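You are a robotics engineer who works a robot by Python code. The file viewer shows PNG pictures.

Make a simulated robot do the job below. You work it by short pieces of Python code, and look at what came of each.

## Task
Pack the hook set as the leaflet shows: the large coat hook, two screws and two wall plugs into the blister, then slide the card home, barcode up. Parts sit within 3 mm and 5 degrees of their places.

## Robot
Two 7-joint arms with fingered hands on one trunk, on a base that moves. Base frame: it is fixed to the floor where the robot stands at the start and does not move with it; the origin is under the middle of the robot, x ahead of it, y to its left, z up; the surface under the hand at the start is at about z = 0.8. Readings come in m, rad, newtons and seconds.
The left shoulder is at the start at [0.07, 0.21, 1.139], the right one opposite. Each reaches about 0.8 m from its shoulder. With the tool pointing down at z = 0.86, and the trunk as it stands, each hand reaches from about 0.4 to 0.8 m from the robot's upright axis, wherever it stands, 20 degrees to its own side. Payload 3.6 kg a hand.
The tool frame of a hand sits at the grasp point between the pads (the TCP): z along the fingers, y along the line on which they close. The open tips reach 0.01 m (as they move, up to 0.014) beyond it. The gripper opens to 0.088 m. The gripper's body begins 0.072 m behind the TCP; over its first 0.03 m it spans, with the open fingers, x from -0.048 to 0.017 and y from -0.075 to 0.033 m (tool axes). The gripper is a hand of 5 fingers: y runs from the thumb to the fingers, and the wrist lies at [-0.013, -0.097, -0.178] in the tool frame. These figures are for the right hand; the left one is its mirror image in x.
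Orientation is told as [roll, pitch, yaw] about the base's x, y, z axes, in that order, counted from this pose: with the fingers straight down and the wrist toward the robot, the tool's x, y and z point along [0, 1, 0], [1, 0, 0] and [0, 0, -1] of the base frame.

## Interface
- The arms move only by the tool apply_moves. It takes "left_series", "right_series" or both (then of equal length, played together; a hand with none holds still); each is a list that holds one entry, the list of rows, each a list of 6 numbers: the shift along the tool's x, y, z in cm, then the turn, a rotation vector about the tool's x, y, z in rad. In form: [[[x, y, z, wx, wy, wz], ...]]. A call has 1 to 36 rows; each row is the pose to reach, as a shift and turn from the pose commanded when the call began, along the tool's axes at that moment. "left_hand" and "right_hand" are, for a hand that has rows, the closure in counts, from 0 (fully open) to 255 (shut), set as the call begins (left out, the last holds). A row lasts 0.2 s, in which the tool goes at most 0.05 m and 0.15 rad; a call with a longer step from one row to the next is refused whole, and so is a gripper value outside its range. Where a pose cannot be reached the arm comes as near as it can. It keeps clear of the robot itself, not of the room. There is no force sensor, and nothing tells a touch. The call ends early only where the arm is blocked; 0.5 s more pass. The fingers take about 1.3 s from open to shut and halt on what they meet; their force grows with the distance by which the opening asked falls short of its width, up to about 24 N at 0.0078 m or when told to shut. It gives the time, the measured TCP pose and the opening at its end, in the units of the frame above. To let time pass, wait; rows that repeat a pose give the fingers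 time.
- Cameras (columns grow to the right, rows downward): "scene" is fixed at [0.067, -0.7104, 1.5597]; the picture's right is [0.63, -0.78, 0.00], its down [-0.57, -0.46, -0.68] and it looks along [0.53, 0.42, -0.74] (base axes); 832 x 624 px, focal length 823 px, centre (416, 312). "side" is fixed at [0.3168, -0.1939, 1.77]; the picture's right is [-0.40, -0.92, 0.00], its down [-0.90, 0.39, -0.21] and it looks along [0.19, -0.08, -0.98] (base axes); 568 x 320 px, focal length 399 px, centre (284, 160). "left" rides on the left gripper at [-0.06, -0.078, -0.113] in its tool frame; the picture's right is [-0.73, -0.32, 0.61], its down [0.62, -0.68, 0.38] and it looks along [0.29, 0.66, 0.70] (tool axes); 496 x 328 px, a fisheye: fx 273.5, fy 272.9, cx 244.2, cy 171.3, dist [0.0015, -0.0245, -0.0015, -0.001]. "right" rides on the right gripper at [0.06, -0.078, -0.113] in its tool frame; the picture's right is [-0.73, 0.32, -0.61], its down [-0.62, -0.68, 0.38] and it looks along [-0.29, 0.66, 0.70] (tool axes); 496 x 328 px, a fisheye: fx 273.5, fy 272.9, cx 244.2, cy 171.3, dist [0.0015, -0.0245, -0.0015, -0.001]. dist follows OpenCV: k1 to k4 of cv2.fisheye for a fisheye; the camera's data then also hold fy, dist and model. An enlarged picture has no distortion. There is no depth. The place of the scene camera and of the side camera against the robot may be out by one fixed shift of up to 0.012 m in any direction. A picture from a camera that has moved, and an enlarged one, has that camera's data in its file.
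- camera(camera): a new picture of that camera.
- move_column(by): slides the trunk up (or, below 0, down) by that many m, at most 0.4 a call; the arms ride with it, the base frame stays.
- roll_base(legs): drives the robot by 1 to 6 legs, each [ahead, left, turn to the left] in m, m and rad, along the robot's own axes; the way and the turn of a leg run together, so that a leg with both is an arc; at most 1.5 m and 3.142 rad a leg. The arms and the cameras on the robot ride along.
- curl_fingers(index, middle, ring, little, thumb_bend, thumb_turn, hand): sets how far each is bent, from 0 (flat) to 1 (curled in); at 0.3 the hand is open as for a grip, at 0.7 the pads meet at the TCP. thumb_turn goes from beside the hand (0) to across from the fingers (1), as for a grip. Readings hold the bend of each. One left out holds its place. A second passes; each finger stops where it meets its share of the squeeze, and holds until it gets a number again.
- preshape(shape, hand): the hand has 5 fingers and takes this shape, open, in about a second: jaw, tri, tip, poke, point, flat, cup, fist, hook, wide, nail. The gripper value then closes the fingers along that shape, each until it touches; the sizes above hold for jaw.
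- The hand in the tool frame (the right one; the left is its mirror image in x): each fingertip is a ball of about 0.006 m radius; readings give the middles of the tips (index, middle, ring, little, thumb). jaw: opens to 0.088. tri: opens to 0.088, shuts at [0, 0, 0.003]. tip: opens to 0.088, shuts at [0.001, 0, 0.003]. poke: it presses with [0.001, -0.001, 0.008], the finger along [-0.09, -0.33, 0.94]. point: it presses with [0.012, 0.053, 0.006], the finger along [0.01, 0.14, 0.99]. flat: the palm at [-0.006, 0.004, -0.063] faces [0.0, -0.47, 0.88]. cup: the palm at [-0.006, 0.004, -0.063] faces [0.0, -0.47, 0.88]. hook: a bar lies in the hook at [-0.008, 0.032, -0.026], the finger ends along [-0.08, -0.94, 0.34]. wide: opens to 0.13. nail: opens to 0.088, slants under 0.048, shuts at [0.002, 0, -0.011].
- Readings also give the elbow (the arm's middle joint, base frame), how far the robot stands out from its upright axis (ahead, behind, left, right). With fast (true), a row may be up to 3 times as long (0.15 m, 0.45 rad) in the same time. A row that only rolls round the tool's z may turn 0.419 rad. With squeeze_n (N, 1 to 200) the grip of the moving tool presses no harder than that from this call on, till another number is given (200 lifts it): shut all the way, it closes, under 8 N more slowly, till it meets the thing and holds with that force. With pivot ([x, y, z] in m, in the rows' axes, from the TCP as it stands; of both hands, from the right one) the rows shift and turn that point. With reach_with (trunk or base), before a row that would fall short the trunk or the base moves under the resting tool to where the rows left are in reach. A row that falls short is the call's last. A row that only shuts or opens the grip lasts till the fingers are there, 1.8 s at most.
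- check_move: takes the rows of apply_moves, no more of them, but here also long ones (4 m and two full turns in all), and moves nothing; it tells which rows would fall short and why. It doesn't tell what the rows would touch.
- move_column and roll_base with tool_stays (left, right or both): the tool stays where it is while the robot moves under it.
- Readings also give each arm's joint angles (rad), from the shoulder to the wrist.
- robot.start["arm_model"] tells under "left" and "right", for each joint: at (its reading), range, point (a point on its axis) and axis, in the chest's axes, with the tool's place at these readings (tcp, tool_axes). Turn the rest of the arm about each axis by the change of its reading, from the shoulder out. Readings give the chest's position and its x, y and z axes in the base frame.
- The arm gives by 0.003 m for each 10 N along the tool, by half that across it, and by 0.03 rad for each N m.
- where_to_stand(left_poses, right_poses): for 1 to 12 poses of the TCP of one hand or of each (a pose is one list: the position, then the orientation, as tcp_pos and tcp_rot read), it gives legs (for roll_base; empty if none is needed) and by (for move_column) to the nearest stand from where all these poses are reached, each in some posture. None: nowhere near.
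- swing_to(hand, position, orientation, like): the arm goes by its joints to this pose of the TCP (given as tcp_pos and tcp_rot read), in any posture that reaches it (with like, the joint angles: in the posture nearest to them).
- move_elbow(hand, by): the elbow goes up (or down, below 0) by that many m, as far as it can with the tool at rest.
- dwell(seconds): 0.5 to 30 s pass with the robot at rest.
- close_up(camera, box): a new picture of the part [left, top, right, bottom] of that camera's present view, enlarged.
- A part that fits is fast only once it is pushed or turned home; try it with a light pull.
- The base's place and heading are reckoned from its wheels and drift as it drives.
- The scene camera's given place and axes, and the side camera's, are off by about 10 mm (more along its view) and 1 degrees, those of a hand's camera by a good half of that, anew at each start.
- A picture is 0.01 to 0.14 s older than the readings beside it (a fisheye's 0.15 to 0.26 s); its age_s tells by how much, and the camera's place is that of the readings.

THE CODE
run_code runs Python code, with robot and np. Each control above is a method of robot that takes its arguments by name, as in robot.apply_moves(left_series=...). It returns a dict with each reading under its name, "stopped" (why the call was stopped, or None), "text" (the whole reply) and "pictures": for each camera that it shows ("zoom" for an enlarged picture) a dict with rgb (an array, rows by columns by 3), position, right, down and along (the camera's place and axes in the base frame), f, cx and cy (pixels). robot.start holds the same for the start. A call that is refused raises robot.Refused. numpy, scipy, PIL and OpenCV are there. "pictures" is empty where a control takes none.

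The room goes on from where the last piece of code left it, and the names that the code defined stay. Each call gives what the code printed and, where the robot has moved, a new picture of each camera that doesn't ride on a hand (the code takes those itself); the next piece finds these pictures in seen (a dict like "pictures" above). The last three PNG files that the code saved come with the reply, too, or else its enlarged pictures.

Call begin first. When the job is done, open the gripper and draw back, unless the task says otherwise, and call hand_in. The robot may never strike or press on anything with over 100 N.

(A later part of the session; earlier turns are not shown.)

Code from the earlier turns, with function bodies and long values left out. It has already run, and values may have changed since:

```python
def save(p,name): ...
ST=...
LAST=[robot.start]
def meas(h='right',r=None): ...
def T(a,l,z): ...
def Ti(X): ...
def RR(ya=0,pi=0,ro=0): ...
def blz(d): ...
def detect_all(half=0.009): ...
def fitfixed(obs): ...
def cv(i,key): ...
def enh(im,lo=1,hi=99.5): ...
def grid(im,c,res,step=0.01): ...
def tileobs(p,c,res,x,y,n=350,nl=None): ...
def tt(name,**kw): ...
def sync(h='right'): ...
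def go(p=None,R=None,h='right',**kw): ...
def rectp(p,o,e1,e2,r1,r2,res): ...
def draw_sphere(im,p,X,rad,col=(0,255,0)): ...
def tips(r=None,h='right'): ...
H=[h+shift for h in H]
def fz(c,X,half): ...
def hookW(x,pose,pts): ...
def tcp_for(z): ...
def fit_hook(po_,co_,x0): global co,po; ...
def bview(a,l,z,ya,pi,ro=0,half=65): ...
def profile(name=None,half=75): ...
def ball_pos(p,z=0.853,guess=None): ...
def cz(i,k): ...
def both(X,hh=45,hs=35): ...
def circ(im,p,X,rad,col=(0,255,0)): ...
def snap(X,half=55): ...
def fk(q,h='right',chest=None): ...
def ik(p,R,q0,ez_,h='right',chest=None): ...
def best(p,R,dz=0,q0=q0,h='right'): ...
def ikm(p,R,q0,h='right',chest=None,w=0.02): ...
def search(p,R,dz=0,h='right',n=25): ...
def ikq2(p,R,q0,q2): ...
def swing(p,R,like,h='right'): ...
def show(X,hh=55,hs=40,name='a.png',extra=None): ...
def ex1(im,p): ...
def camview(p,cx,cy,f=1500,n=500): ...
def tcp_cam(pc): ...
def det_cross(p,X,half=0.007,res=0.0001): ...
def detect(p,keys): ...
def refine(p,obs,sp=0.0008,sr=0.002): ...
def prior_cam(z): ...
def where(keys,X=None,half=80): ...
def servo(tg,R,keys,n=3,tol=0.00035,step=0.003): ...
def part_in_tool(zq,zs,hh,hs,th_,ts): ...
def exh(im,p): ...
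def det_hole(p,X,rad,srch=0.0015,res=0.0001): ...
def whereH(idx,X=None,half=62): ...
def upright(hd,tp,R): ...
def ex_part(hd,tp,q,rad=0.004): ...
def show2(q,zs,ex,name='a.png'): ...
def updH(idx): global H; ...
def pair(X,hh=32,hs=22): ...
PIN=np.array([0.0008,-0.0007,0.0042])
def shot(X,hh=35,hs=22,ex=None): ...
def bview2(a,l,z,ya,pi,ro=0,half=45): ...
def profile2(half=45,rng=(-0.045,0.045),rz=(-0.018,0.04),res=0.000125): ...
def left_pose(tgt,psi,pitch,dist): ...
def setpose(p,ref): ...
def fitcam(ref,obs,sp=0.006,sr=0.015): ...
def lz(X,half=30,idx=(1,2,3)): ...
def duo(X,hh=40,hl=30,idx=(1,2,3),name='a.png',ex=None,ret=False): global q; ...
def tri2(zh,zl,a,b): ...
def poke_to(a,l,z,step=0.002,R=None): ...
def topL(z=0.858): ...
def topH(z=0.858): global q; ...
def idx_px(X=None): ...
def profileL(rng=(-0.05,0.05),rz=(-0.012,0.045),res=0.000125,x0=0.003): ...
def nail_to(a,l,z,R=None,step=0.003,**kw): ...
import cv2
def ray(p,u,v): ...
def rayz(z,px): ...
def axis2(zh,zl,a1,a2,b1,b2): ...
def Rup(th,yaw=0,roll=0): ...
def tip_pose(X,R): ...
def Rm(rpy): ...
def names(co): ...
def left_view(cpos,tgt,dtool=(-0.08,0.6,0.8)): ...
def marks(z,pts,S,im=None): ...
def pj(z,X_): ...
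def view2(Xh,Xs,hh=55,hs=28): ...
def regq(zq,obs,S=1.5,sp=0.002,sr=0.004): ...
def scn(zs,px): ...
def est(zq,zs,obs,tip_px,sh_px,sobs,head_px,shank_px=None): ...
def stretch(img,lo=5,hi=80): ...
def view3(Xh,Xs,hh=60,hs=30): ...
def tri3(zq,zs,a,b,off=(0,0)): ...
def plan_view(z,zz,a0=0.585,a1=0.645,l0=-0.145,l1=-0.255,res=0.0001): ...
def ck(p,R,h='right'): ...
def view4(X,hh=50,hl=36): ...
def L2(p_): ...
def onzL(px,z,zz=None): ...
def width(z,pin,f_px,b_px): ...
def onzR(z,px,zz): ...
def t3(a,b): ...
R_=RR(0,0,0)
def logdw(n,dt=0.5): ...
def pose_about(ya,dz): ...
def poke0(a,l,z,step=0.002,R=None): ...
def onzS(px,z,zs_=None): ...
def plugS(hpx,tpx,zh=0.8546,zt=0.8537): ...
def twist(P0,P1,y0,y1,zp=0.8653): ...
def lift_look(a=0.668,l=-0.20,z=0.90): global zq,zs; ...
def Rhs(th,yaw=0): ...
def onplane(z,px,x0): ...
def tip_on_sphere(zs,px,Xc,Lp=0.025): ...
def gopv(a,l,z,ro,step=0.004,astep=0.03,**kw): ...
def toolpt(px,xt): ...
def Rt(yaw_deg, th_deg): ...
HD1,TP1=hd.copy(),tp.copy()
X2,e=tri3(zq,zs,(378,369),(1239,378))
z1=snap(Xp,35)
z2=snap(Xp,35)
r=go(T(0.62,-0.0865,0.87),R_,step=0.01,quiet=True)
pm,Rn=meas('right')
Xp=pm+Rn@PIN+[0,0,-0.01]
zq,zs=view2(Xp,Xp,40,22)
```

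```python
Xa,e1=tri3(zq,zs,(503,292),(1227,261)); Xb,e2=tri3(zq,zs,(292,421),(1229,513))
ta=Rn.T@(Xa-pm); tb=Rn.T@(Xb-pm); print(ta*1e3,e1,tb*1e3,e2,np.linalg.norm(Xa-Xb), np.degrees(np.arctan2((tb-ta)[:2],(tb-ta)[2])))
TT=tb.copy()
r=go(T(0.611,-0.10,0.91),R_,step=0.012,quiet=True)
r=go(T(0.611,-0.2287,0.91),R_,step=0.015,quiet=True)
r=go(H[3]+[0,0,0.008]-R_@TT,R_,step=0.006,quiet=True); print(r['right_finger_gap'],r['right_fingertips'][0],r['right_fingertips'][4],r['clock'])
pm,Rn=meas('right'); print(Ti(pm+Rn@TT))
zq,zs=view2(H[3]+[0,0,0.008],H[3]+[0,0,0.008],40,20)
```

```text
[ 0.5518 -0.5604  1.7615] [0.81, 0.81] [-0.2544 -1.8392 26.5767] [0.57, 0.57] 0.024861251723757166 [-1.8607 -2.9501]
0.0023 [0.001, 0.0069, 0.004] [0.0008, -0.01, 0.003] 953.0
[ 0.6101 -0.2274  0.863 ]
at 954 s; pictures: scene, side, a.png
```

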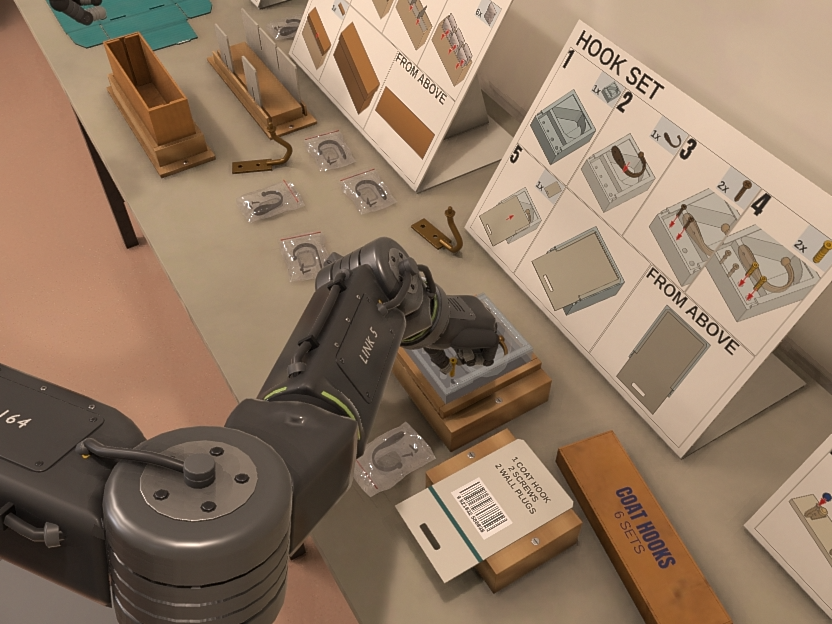

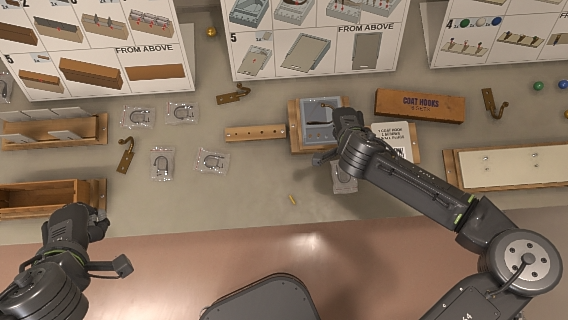

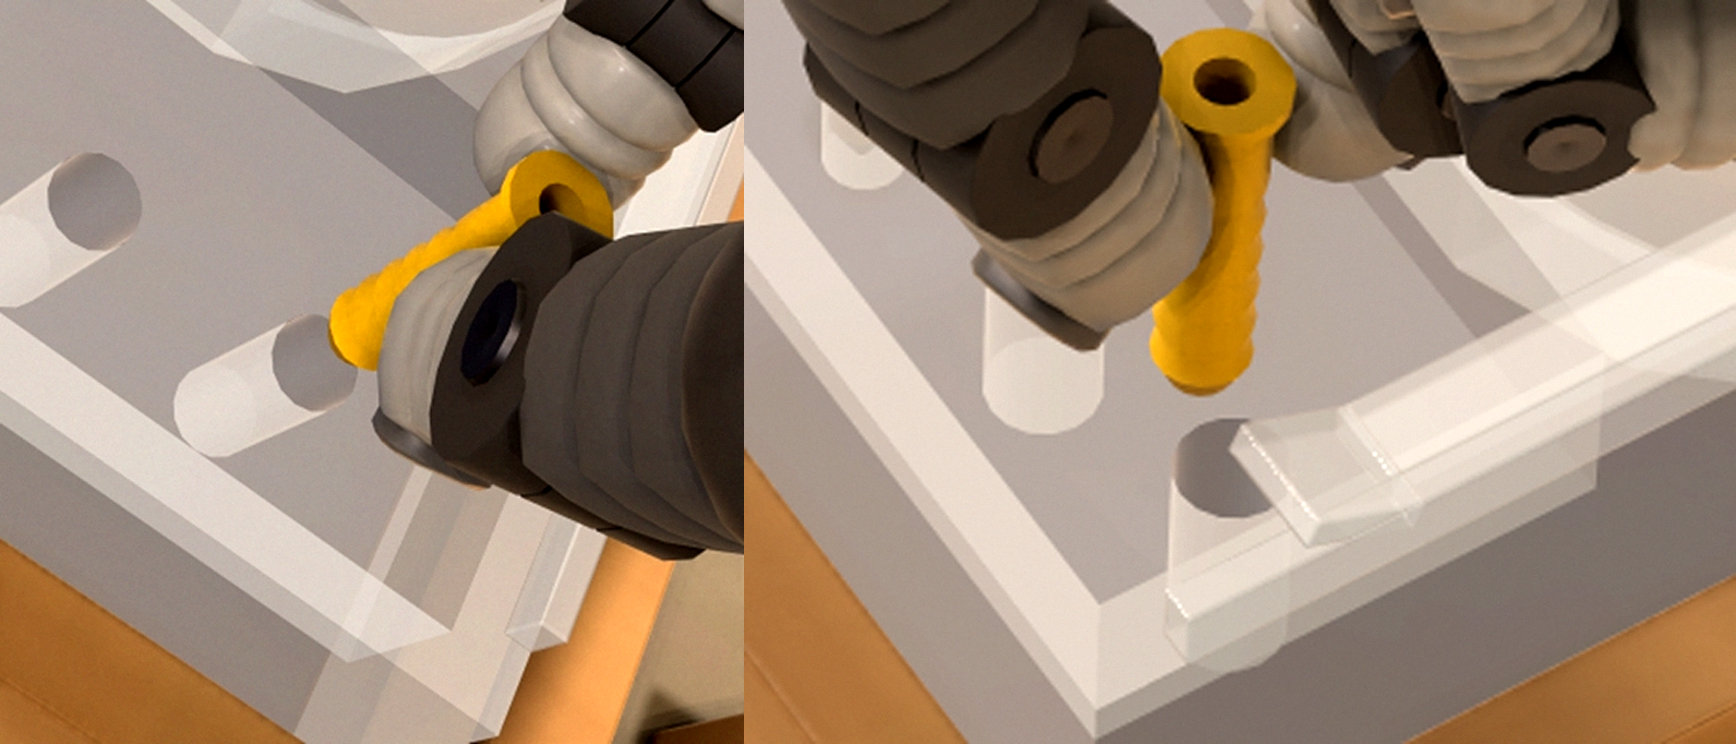

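```python
Xh,e1=tri3(zq,zs,(315,362),(1234,467)); Xb,e2=tri3(zq,zs,(352,336),(1201,366)); Xa,e3=tri3(zq,zs,(561,207),(1226,81))
print(Ti(Xh),e1,Ti(Xb),e2,Ti(Xa),e3); print('tip-hole',Ti(Xb-Xh)*1e3,'top-tip',Ti(Xa-Xb)*1e3)
```

```text
[ 0.6123 -0.2278  0.8531] [0.3, 0.3] [ 0.6107 -0.2262  0.862 ] [0.27, 0.27] [ 0.6122 -0.2254  0.8871] [0.47, 0.47]
tip-hole [-1.5206  1.6672  8.8505] top-tip [ 1.4288  0.7678 25.0915]
at 954 s; pictures: none, as the robot has not moved
```

```python
r=go(ST['right']['p']+T(0.0012,-0.0014,-0.0055),R_,step=0.002,quiet=True); print(r['right_finger_gap'],r['clock'])
zq,zs=view2(H[3]+[0,0,0.004],H[3]+[0,0,0.004],32,16)
```

```text
0.0023 954.5
at 955 s; pictures: scene, side, a.png
```

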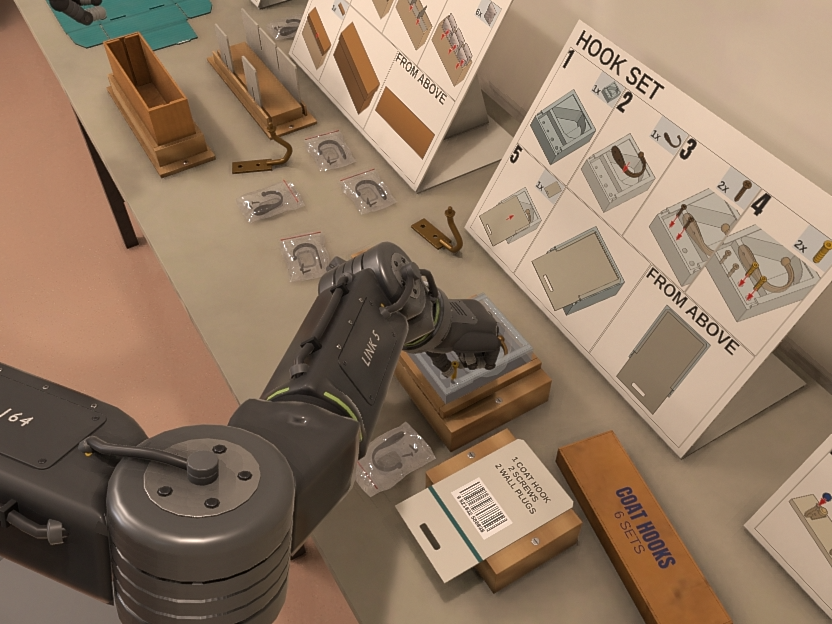

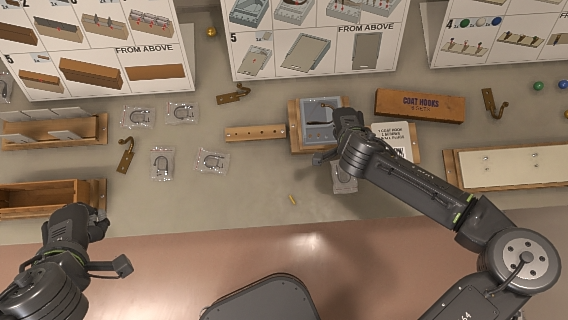

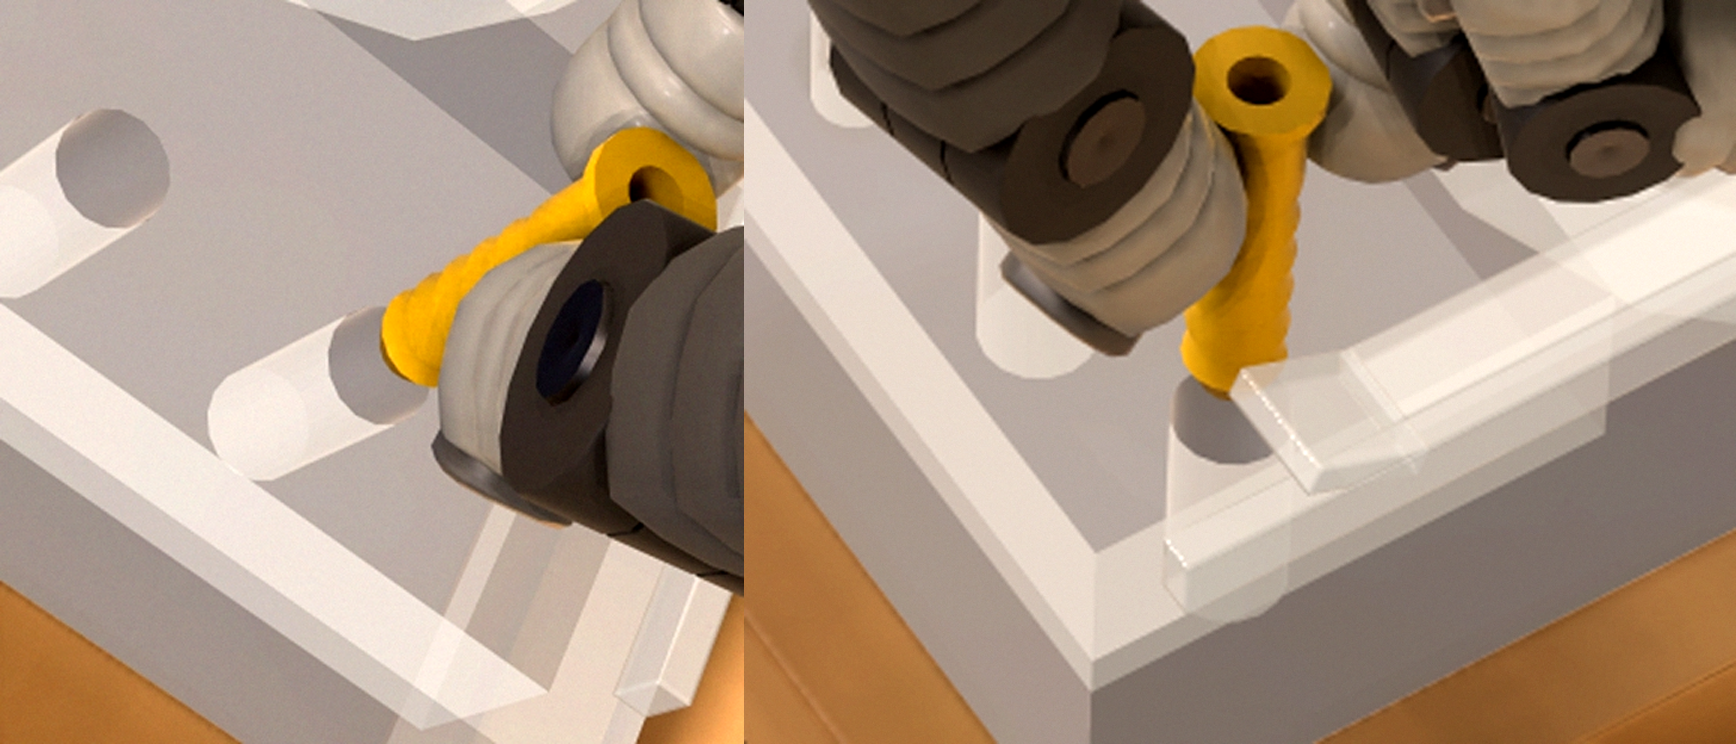

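```python
Xh,e1=tri3(zq,zs,(381,365),(1234,412)); Xb,e2=tri3(zq,zs,(410,348),(1234,370))
d_=Ti(Xb-Xh); print(e1,e2,'tip-hole',d_*1e3)
if np.hypot(d_[0],d_[1])<0.001:
    r=go(ST['right']['p']+T(-0.5*d_[0]-0.0002,-0.5*d_[1],-d_[2]-0.0055),R_,step=0.0015,quiet=True); print(r['right_finger_gap'],r['clock'],Ti(meas('right')[0]))
    zq,zs=view2(H[3]+[0,0,0.004],H[3]+[0,0,0.004],36,18)
```

```text
[0.67, 0.67] [0.64, 0.64] tip-hole [-0.0152  0.229   3.6636]
0.0023 956.8 [ 0.6139 -0.2289  0.8744]
at 957 s; pictures: scene, side, a.png
```

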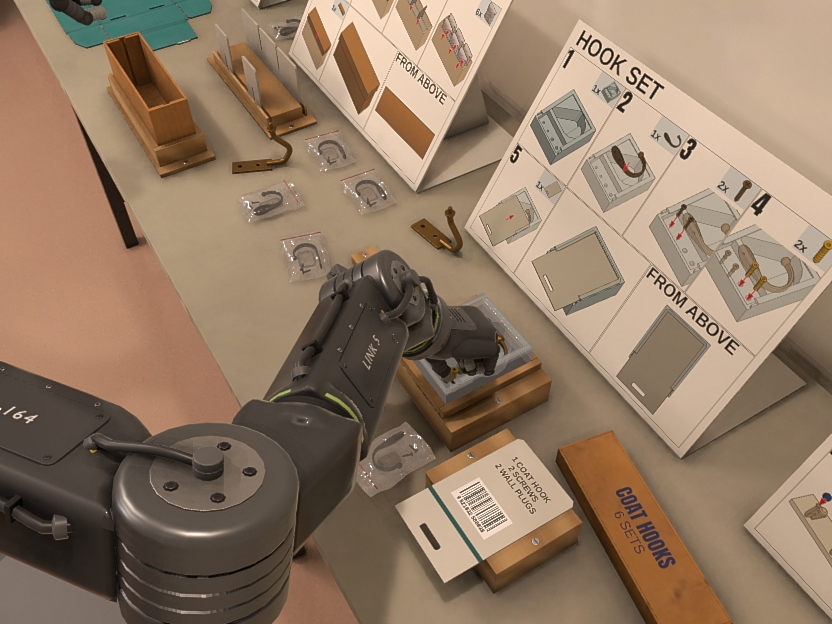

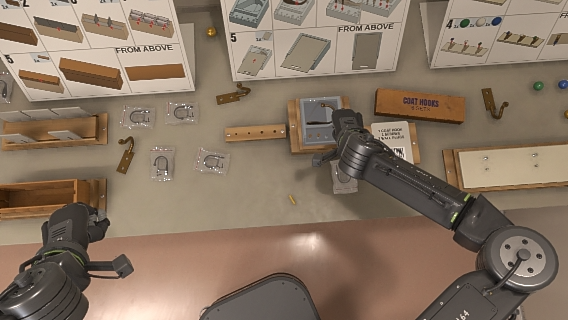

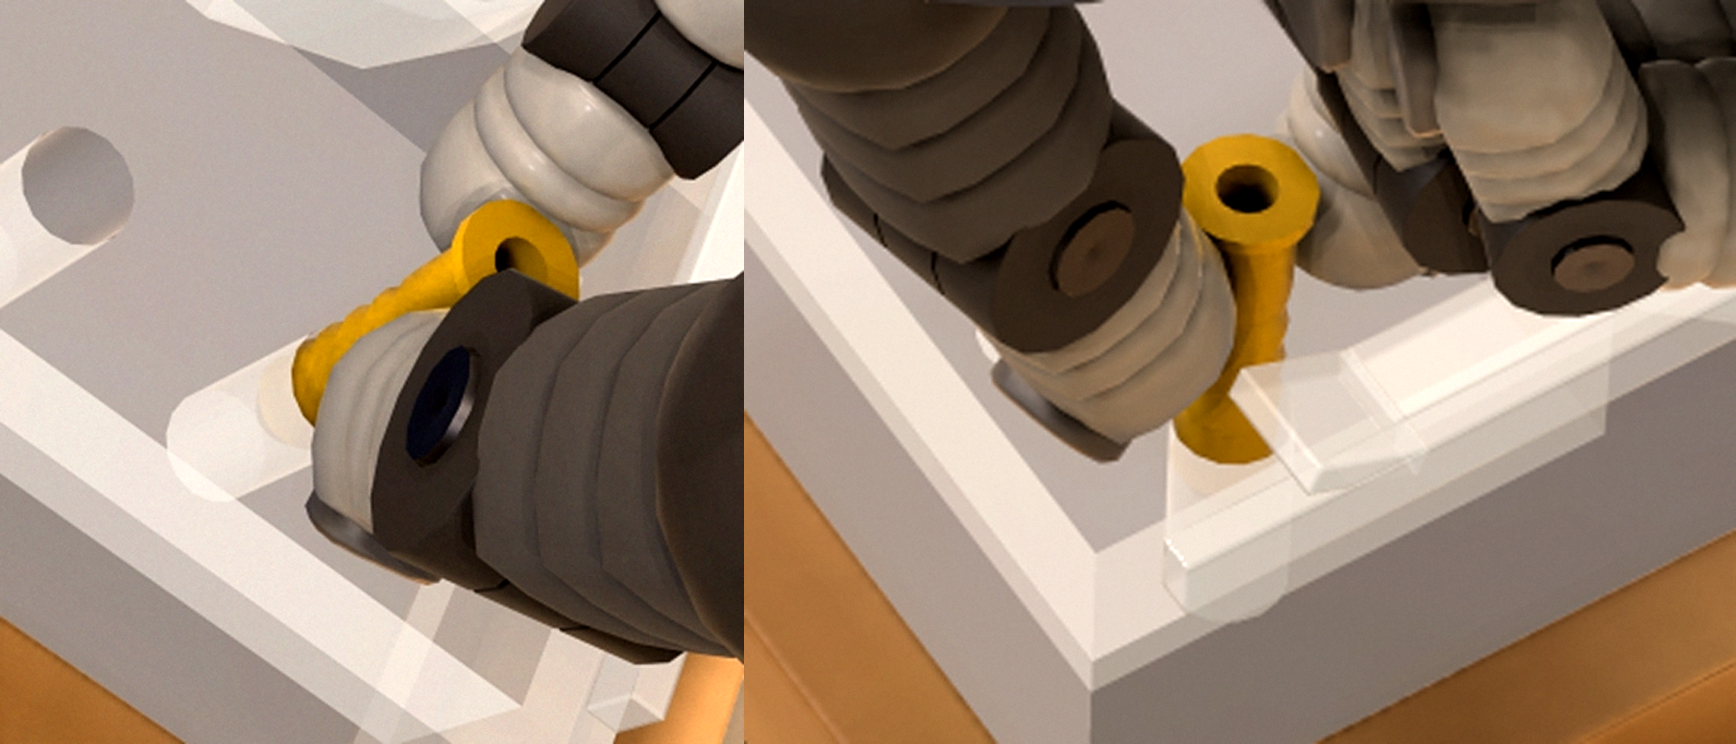

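```python
r=go(ST['right']['p']+T(-0.0006,0,-0.0008),R_,step=0.001,quiet=True)
r=go(None,None,grip=220,hold=4,quiet=True); print(r['right_finger_gap'],r['right_fingertips'][0],r['right_fingertips'][4],r['clock'])
zq,zs=view2(H[3]+[0,0,0.004],H[3]+[0,0,0.004],36,18)
```

```text
0.0137 [0.0005, 0.0101, 0.0023] [0.0003, -0.0106, 0.0021] 960.3
at 961 s; pictures: scene, side, a.png
```

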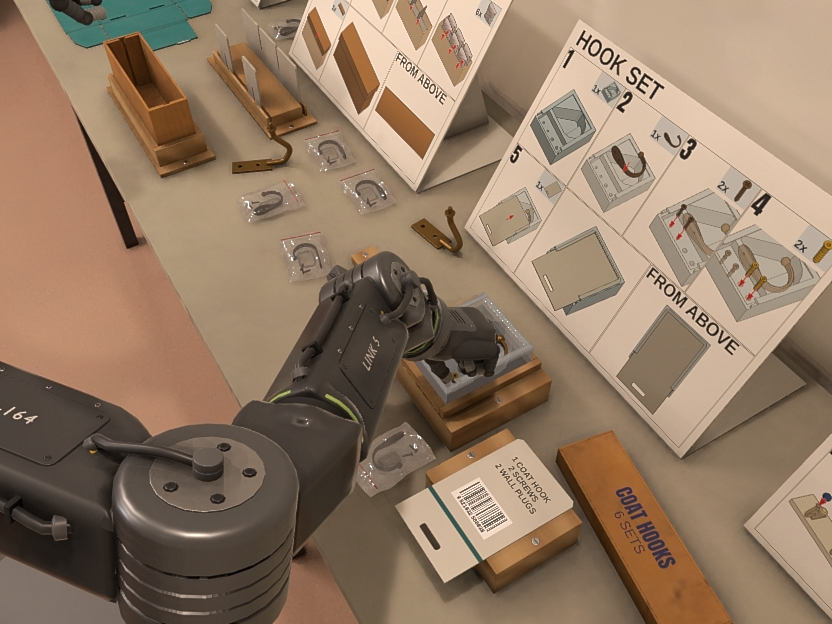

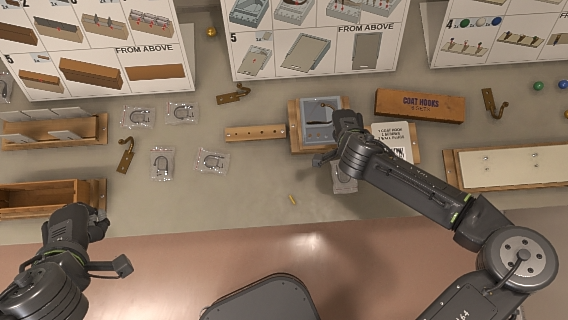

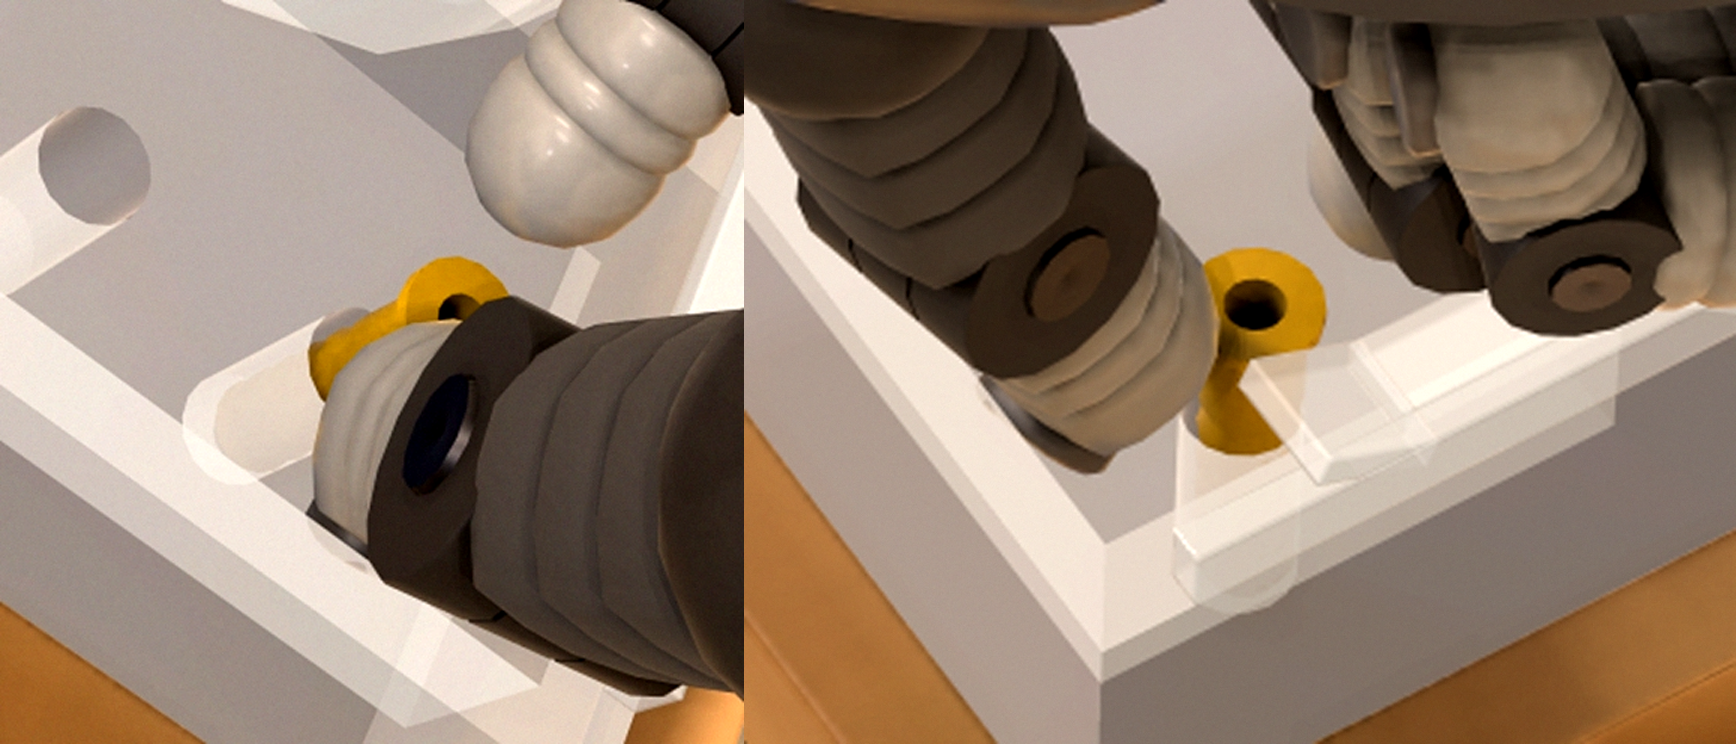

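```python
r=go(ST['right']['p']+T(-0.0005,0,0.012),R_,step=0.002,quiet=True)
r=go(T(0.625,-0.215,0.905),R_,step=0.01,quiet=True)
zq,zs=view2(H[3]+[0,0,0.004],H[2]+[0,0,0.004],40,26)
```

```text
at 964 s; pictures: scene, side, a.png
```

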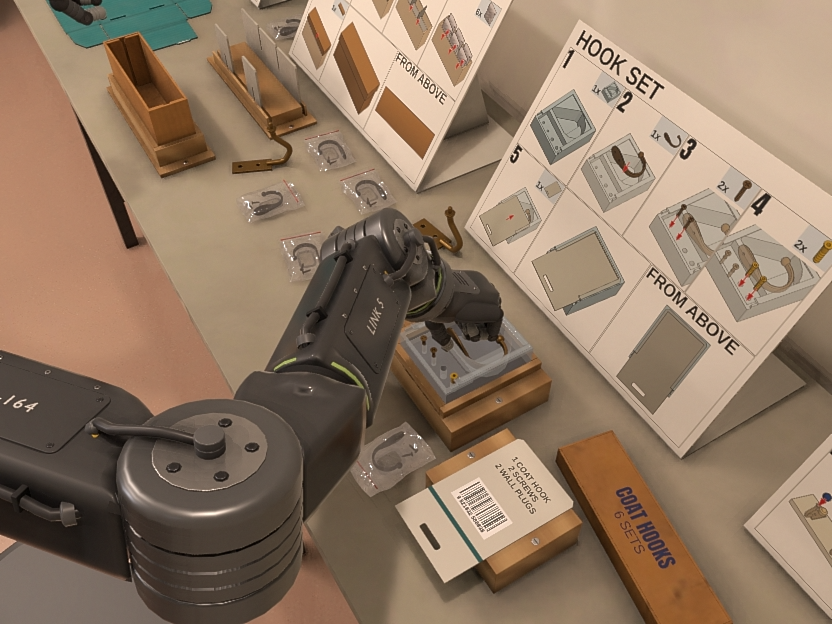

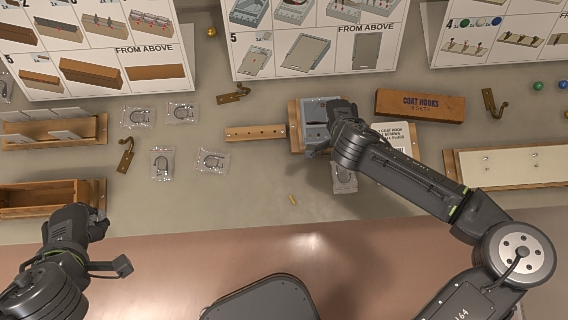

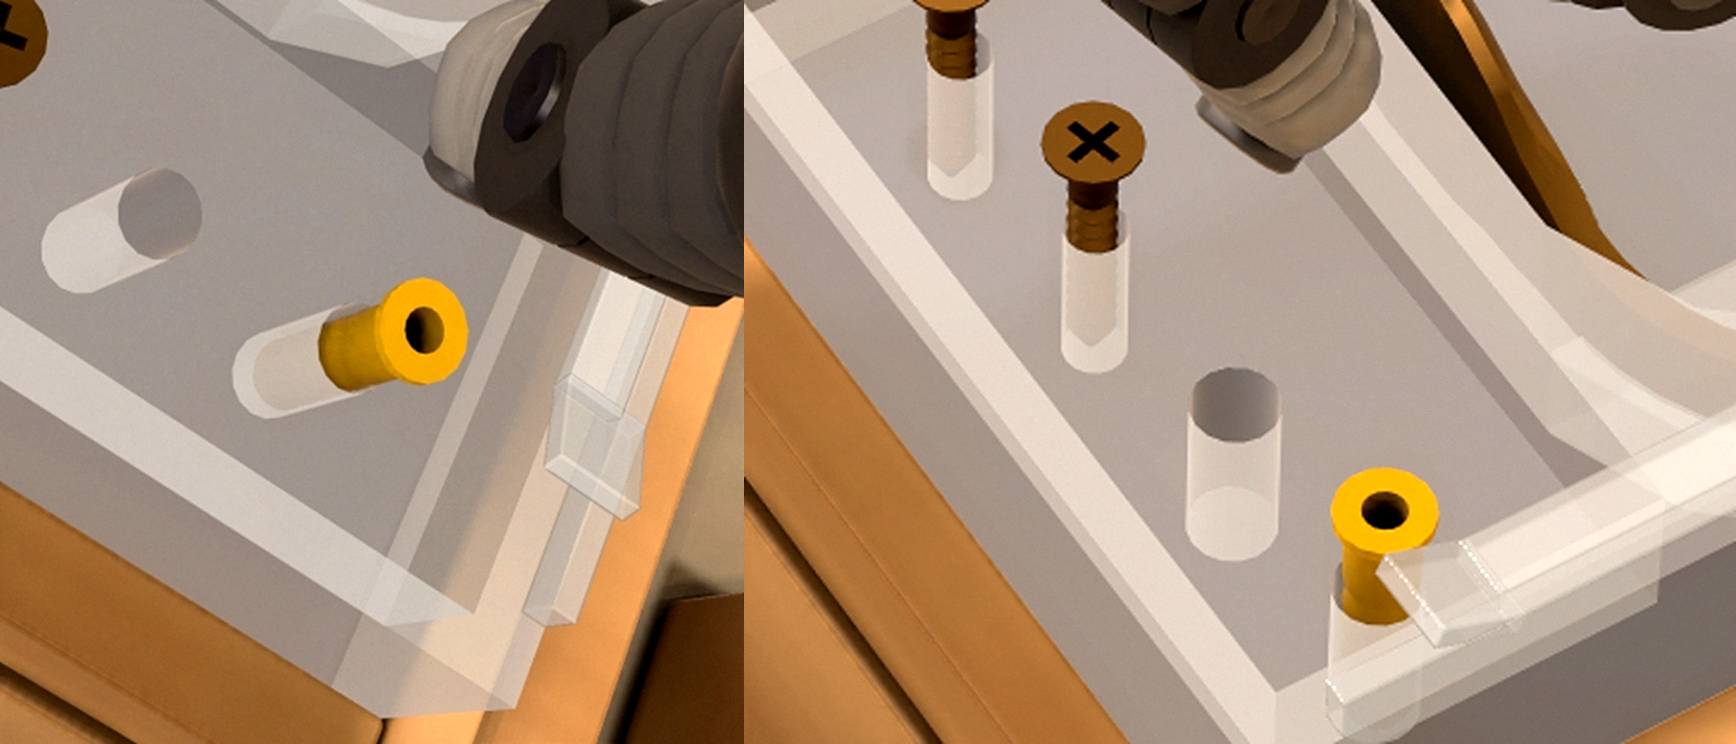

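```python
Xa,e=tri3(zq,zs,(424,329),(1385,510)); Xh2,e2=tri3(zq,zs,(160,213),(1235,404)); Xh2b,e3=tri3(zq,zs,(80,250),(1232,523))
print('plug top',Ti(Xa)*1e3,e); print('H2 top',Ti(Xh2)*1e3,e2,'H2 bottom',Ti(Xh2b)*1e3,e3)
print('plug top rel to hole axis',Ti(Xa-(Xh2+H[3]-H[2]))*1e3)
print('screw2',Ti(onzS((1093,141),0.8652))*1e3,'H2',Ti(onzS((1235,404),0.8552))*1e3,'plug',Ti(onzS((1385,510),0.8652))*1e3)
```

```text
plug top [ 611.5622 -228.7918  864.1056] [0.01, 0.01]
H2 top [ 611.6235 -208.2745  854.026 ] [0.04, 0.04] H2 bottom [ 611.6309 -208.2388  838.7817] [0.17, 0.17]
plug top rel to hole axis [ 0.0881 -0.493  10.1203]
screw2 [ 611.1596 -188.4695  865.2   ] H2 [ 611.1671 -209.0067  855.2   ] plug [ 611.1002 -229.4586  865.2   ]
at 964 s; pictures: none, as the robot has not moved
```

```python
BC=np.array([0.0008,-0.0007,0.0033])
u1=(TP1-HD1); u1[2]=0; u1/=np.linalg.norm(u1)
G1=HD1+u1*0.0045
Rp=Rt(116,33)
r=go(T(0.53,-0.14,0.91),RR(np.radians(40),0,0),quiet=True,grip=212)
r=go(T(0.485,-0.115,0.89),RR(np.radians(116),0,0),quiet=True); print(r['right_joint angles'])
def bc_to(X,z,R,step=0.003,**kw): return go(np.array([X[0],X[1],z])-R@BC,R,step=step,quiet=True,**kw)
print(ck(np.array([G1[0],G1[1],0.85])-Rp@BC,Rp))
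r=bc_to(G1,0.85,Rp,step=0.02); print(r['right_joint angles'],r['right_elbow'])
r=bc_to(G1,0.825,Rp,step=0.01); print(r['right_joint angles'],r['right_elbow'])
zq=snap(G1+u1*0.005+[0,0,0.008],50); save(cv2.resize(enh(zq['rgb']),(744,744),interpolation=cv2.INTER_CUBIC),'a.png')
```

```text
[1.614, 1.262, -1.92, 1.833, 2.173, -1.051, -1.379]
ok
[1.531, 0.881, -2.073, 1.333, 2.477, -1.428, -1.333] [0.2853, -0.4301, 1.1369]
[1.506, 0.834, -2.14, 1.278, 2.519, -1.386, -1.401] [0.2935, -0.4234, 1.1334]
at 972 s; pictures: scene, side, a.png
```

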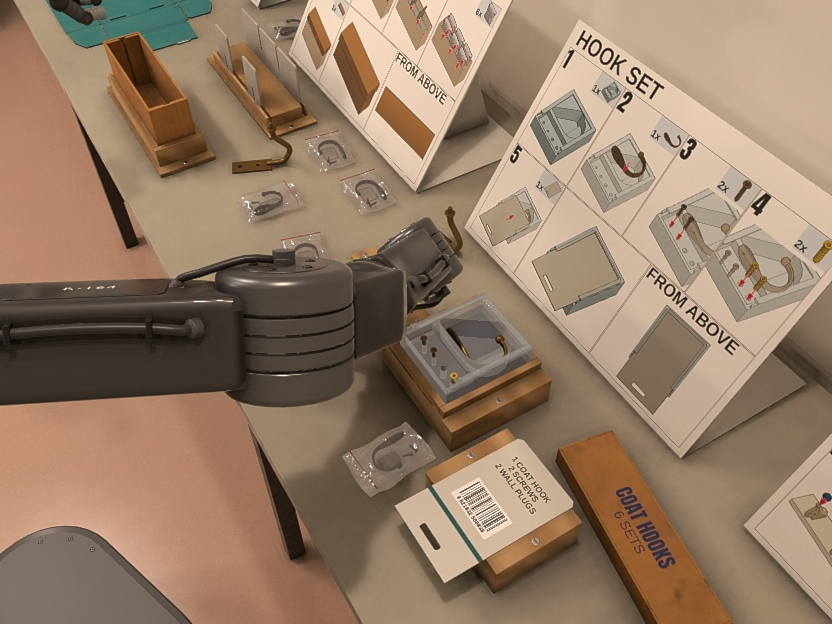

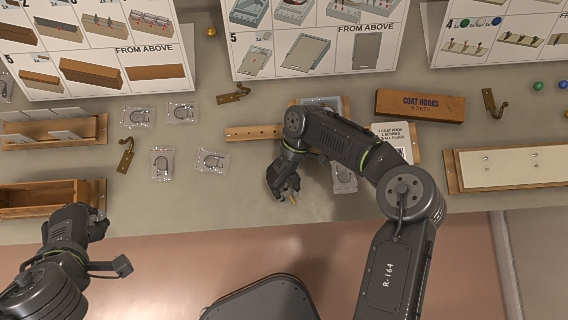

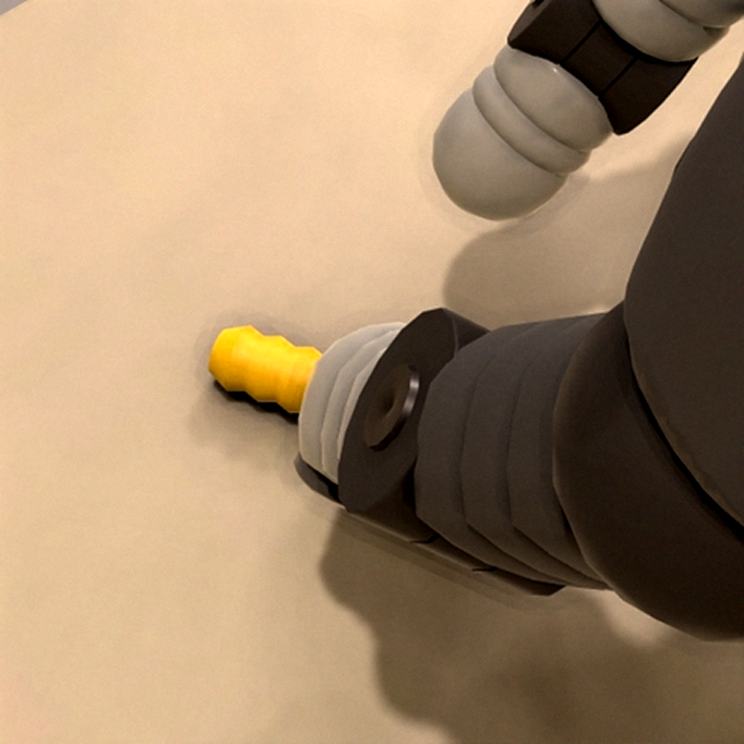

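```python
r=bc_to(G1,0.812,Rp,step=0.005); print(r['right_joint angles'])
def view5(X,hh=45,hs=14):
    zq=snap(X,hh); zd=fz('side',X,hs)
    a_=cv2.resize(enh(zq['rgb']),(744,744),interpolation=cv2.INTER_CUBIC); b_=cv2.resize(enh(zd['rgb']),(int(744*zd['rgb'].shape[1]/zd['rgb'].shape[0]),744),interpolation=cv2.INTER_CUBIC)
    save(np.hstack([a_,b_]),'a.png'); return zq,zd
zq,zd=view5(G1+u1*0.005)
pm,Rn=meas('right'); print(Ti(pm+Rn@BC),Ti(G1), pj(zq,TP1)*1.5,pj(zq,HD1)*1.5, zd['rgb'].shape)
```

```text
[1.468, 0.819, -2.131, 1.243, 2.517, -1.379, -1.424]
[ 0.4767 -0.1146  0.8127] [ 0.4773 -0.1146  0.8025] [190.4839 288.7067] [505.4411 394.9932] (320, 568, 3)
at 974 s; pictures: scene, side
```

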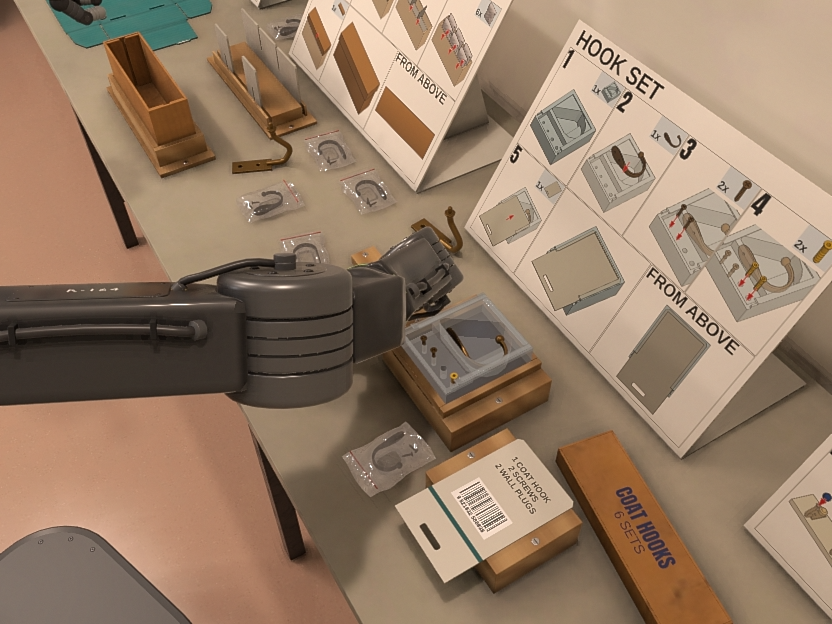

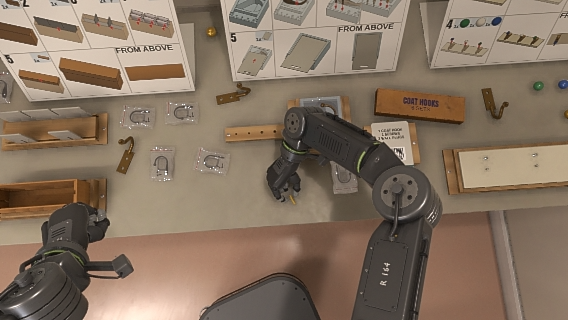

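```python
def view5(X,hh=45,hs=14):
    zq=snap(X,hh); zd=fz('side',X,hs)
    a_=cv2.resize(enh(zq['rgb']),(744,744),interpolation=cv2.INTER_CUBIC); b_=cv2.resize(enh(zd['rgb'])[:,124:444],(744,744),interpolation=cv2.INTER_CUBIC)
    save(np.hstack([a_,b_]),'a.png'); return zq,zd
zq,zd=view5(G1+u1*0.005)
pm,Rn=meas('right'); print(pj(zq,TP1)*1.5,pj(zq,HD1)*1.5)
```

```text
[190.9745 288.2728] [505.6724 394.4429]
at 974 s; pictures: scene, side, a.png
```

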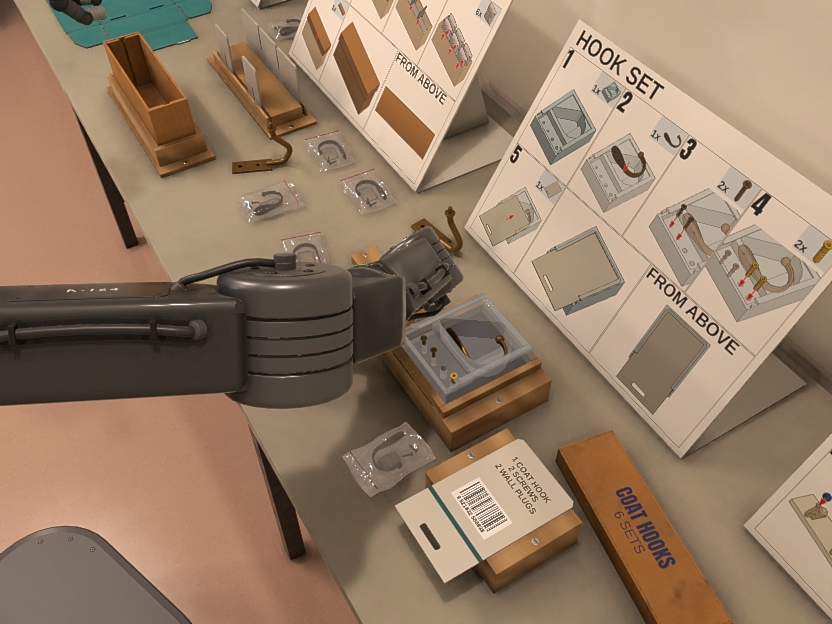

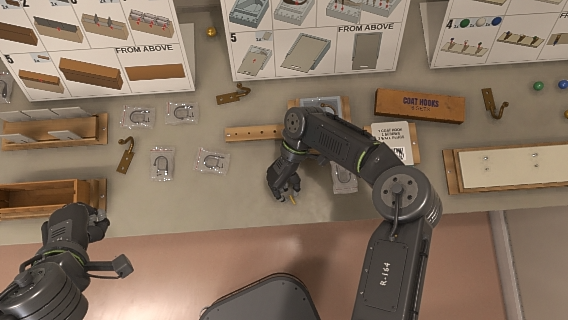

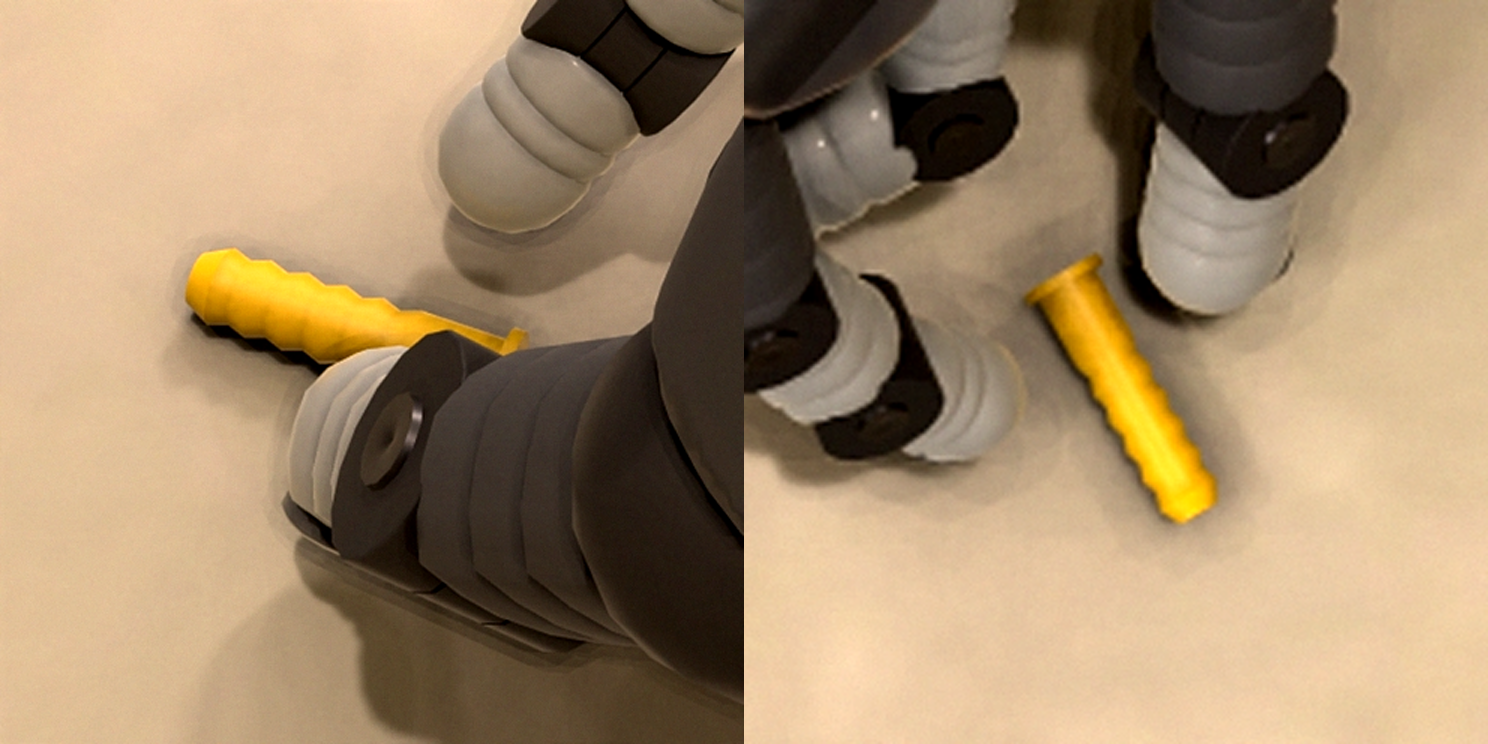

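```python
G1b=G1-u1*0.0012-Rp[:,1]*0.0004
f0=np.array(LAST[0]['right_fingertips']); print(f0)
for z in [0.809,0.8075,0.8065,0.8055,0.8045]:
    r=bc_to(G1b,z,Rp,step=0.002); pm,Rn=meas('right'); ft=np.array(r['right_fingertips']); print(z,Ti(pm+Rn@BC),np.abs(ft-f0).max(1),r['right_finger_gap'])
    if np.abs(ft-f0).max()>1e-4: break
zq,zd=view5(G1+u1*0.005)
```

```text
[[ 0.0001  0.0136  0.0029]
 [-0.007  -0.0027 -0.0402]
 [-0.0211 -0.0065 -0.0458]
 [-0.0307 -0.0074 -0.0524]
 [ 0.0004 -0.0143  0.0025]]
0.809 [ 0.4779 -0.1151  0.8105] [0. 0. 0. 0. 0.] 0.0147
0.8075 [ 0.4788 -0.1137  0.8071] [0. 0. 0. 0. 0.] 0.0148
0.8065 [ 0.4784 -0.1137  0.807 ] [0. 0. 0. 0. 0.] 0.0148
0.8055 [ 0.478  -0.1123  0.808 ] [0.    0.    0.    0.    0.001] 0.0153
at 977 s; pictures: scene, side, a.png
```

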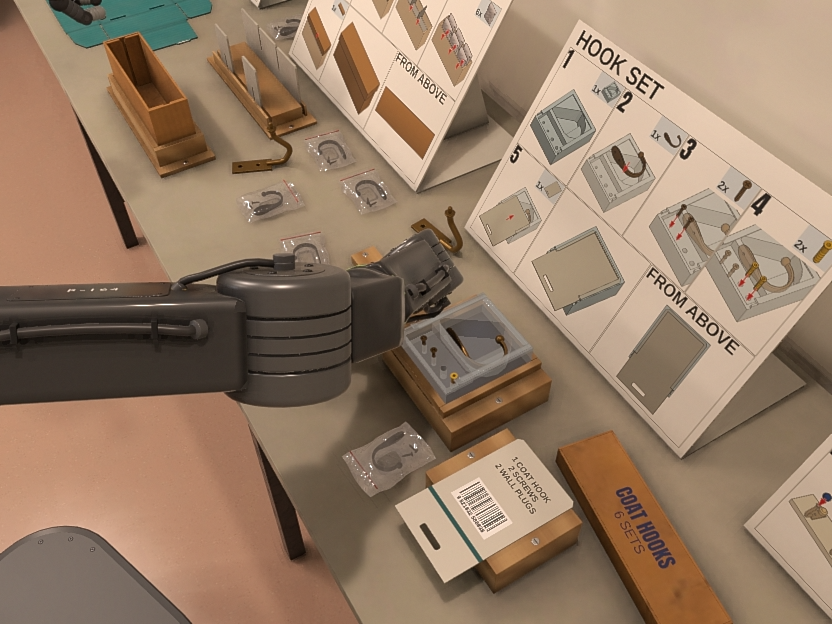

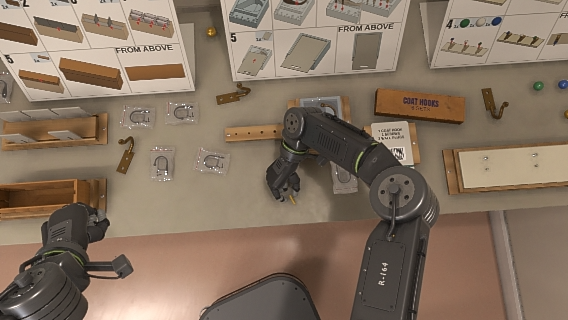

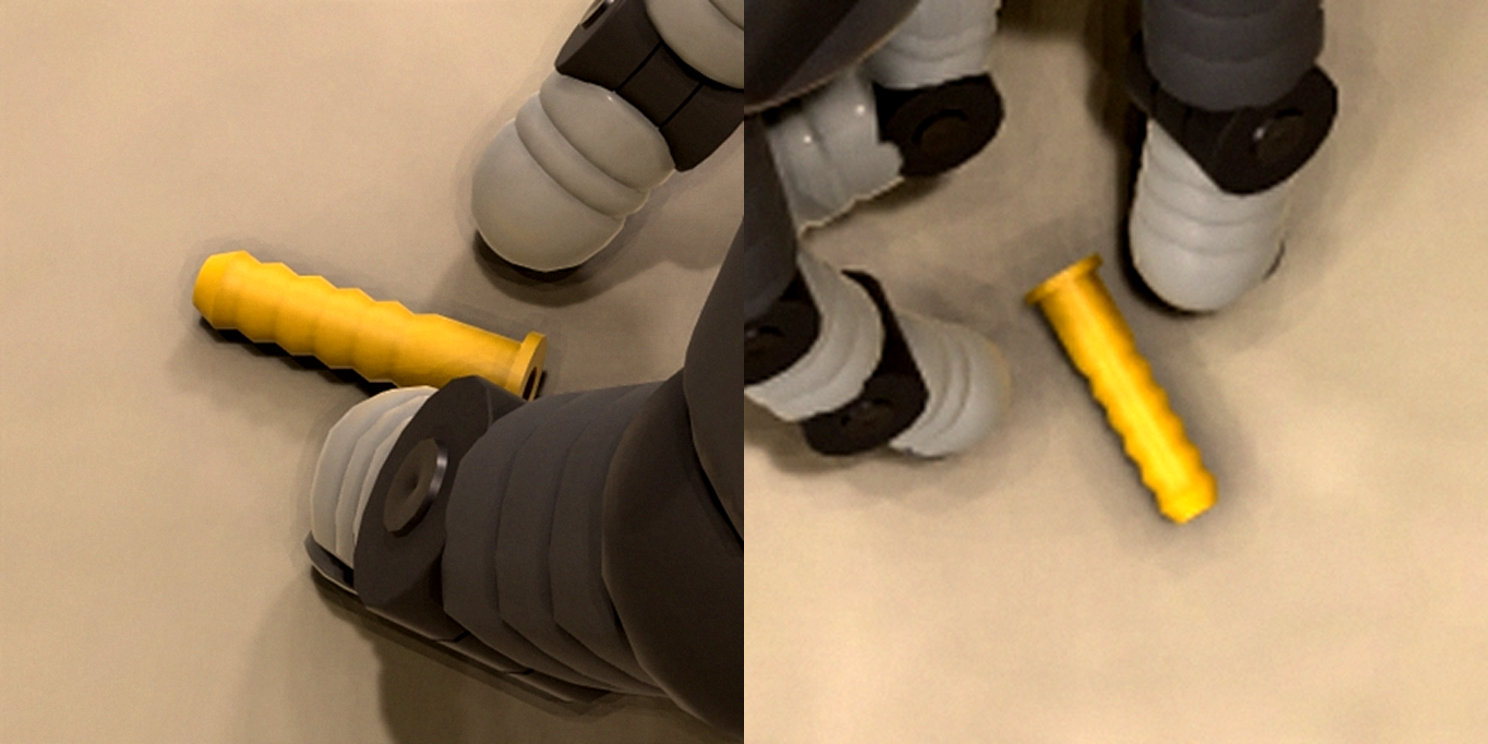

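```python
r=bc_to(G1b-Rp[:,1]*0.0005,0.8062,Rp,step=0.002,grip=243,squeeze_n=1,hold=6); print(r['right_finger_gap'],r['right_fingertips'][0],r['right_fingertips'][4],r['clock'])
zq0=snap(G1+u1*0.005,45); zd0=fz('side',G1+u1*0.005,14)
r=bc_to(G1b-Rp[:,1]*0.0005,0.816,Rp,step=0.002); print(r['right_finger_gap'],r['right_fingertips'][0],r['right_fingertips'][4],r['clock'])
save(np.hstack([cv2.resize(enh(zq0['rgb']),(744,744),interpolation=cv2.INTER_CUBIC),cv2.resize(enh(zd0['rgb'])[:,124:444],(744,744),interpolation=cv2.INTER_CUBIC)]),'b.png')
zq,zd=view5(G1+u1*0.005+[0,0,0.01])
```

```text
0.004 [0.0009, 0.0085, 0.0023] [0.0008, -0.008, 0.003] 978.9
0.0045 [0.0009, 0.0085, 0.0023] [0.0005, -0.0095, 0.0027] 981.0
at 982 s; pictures: scene, side, b.png, a.png
```

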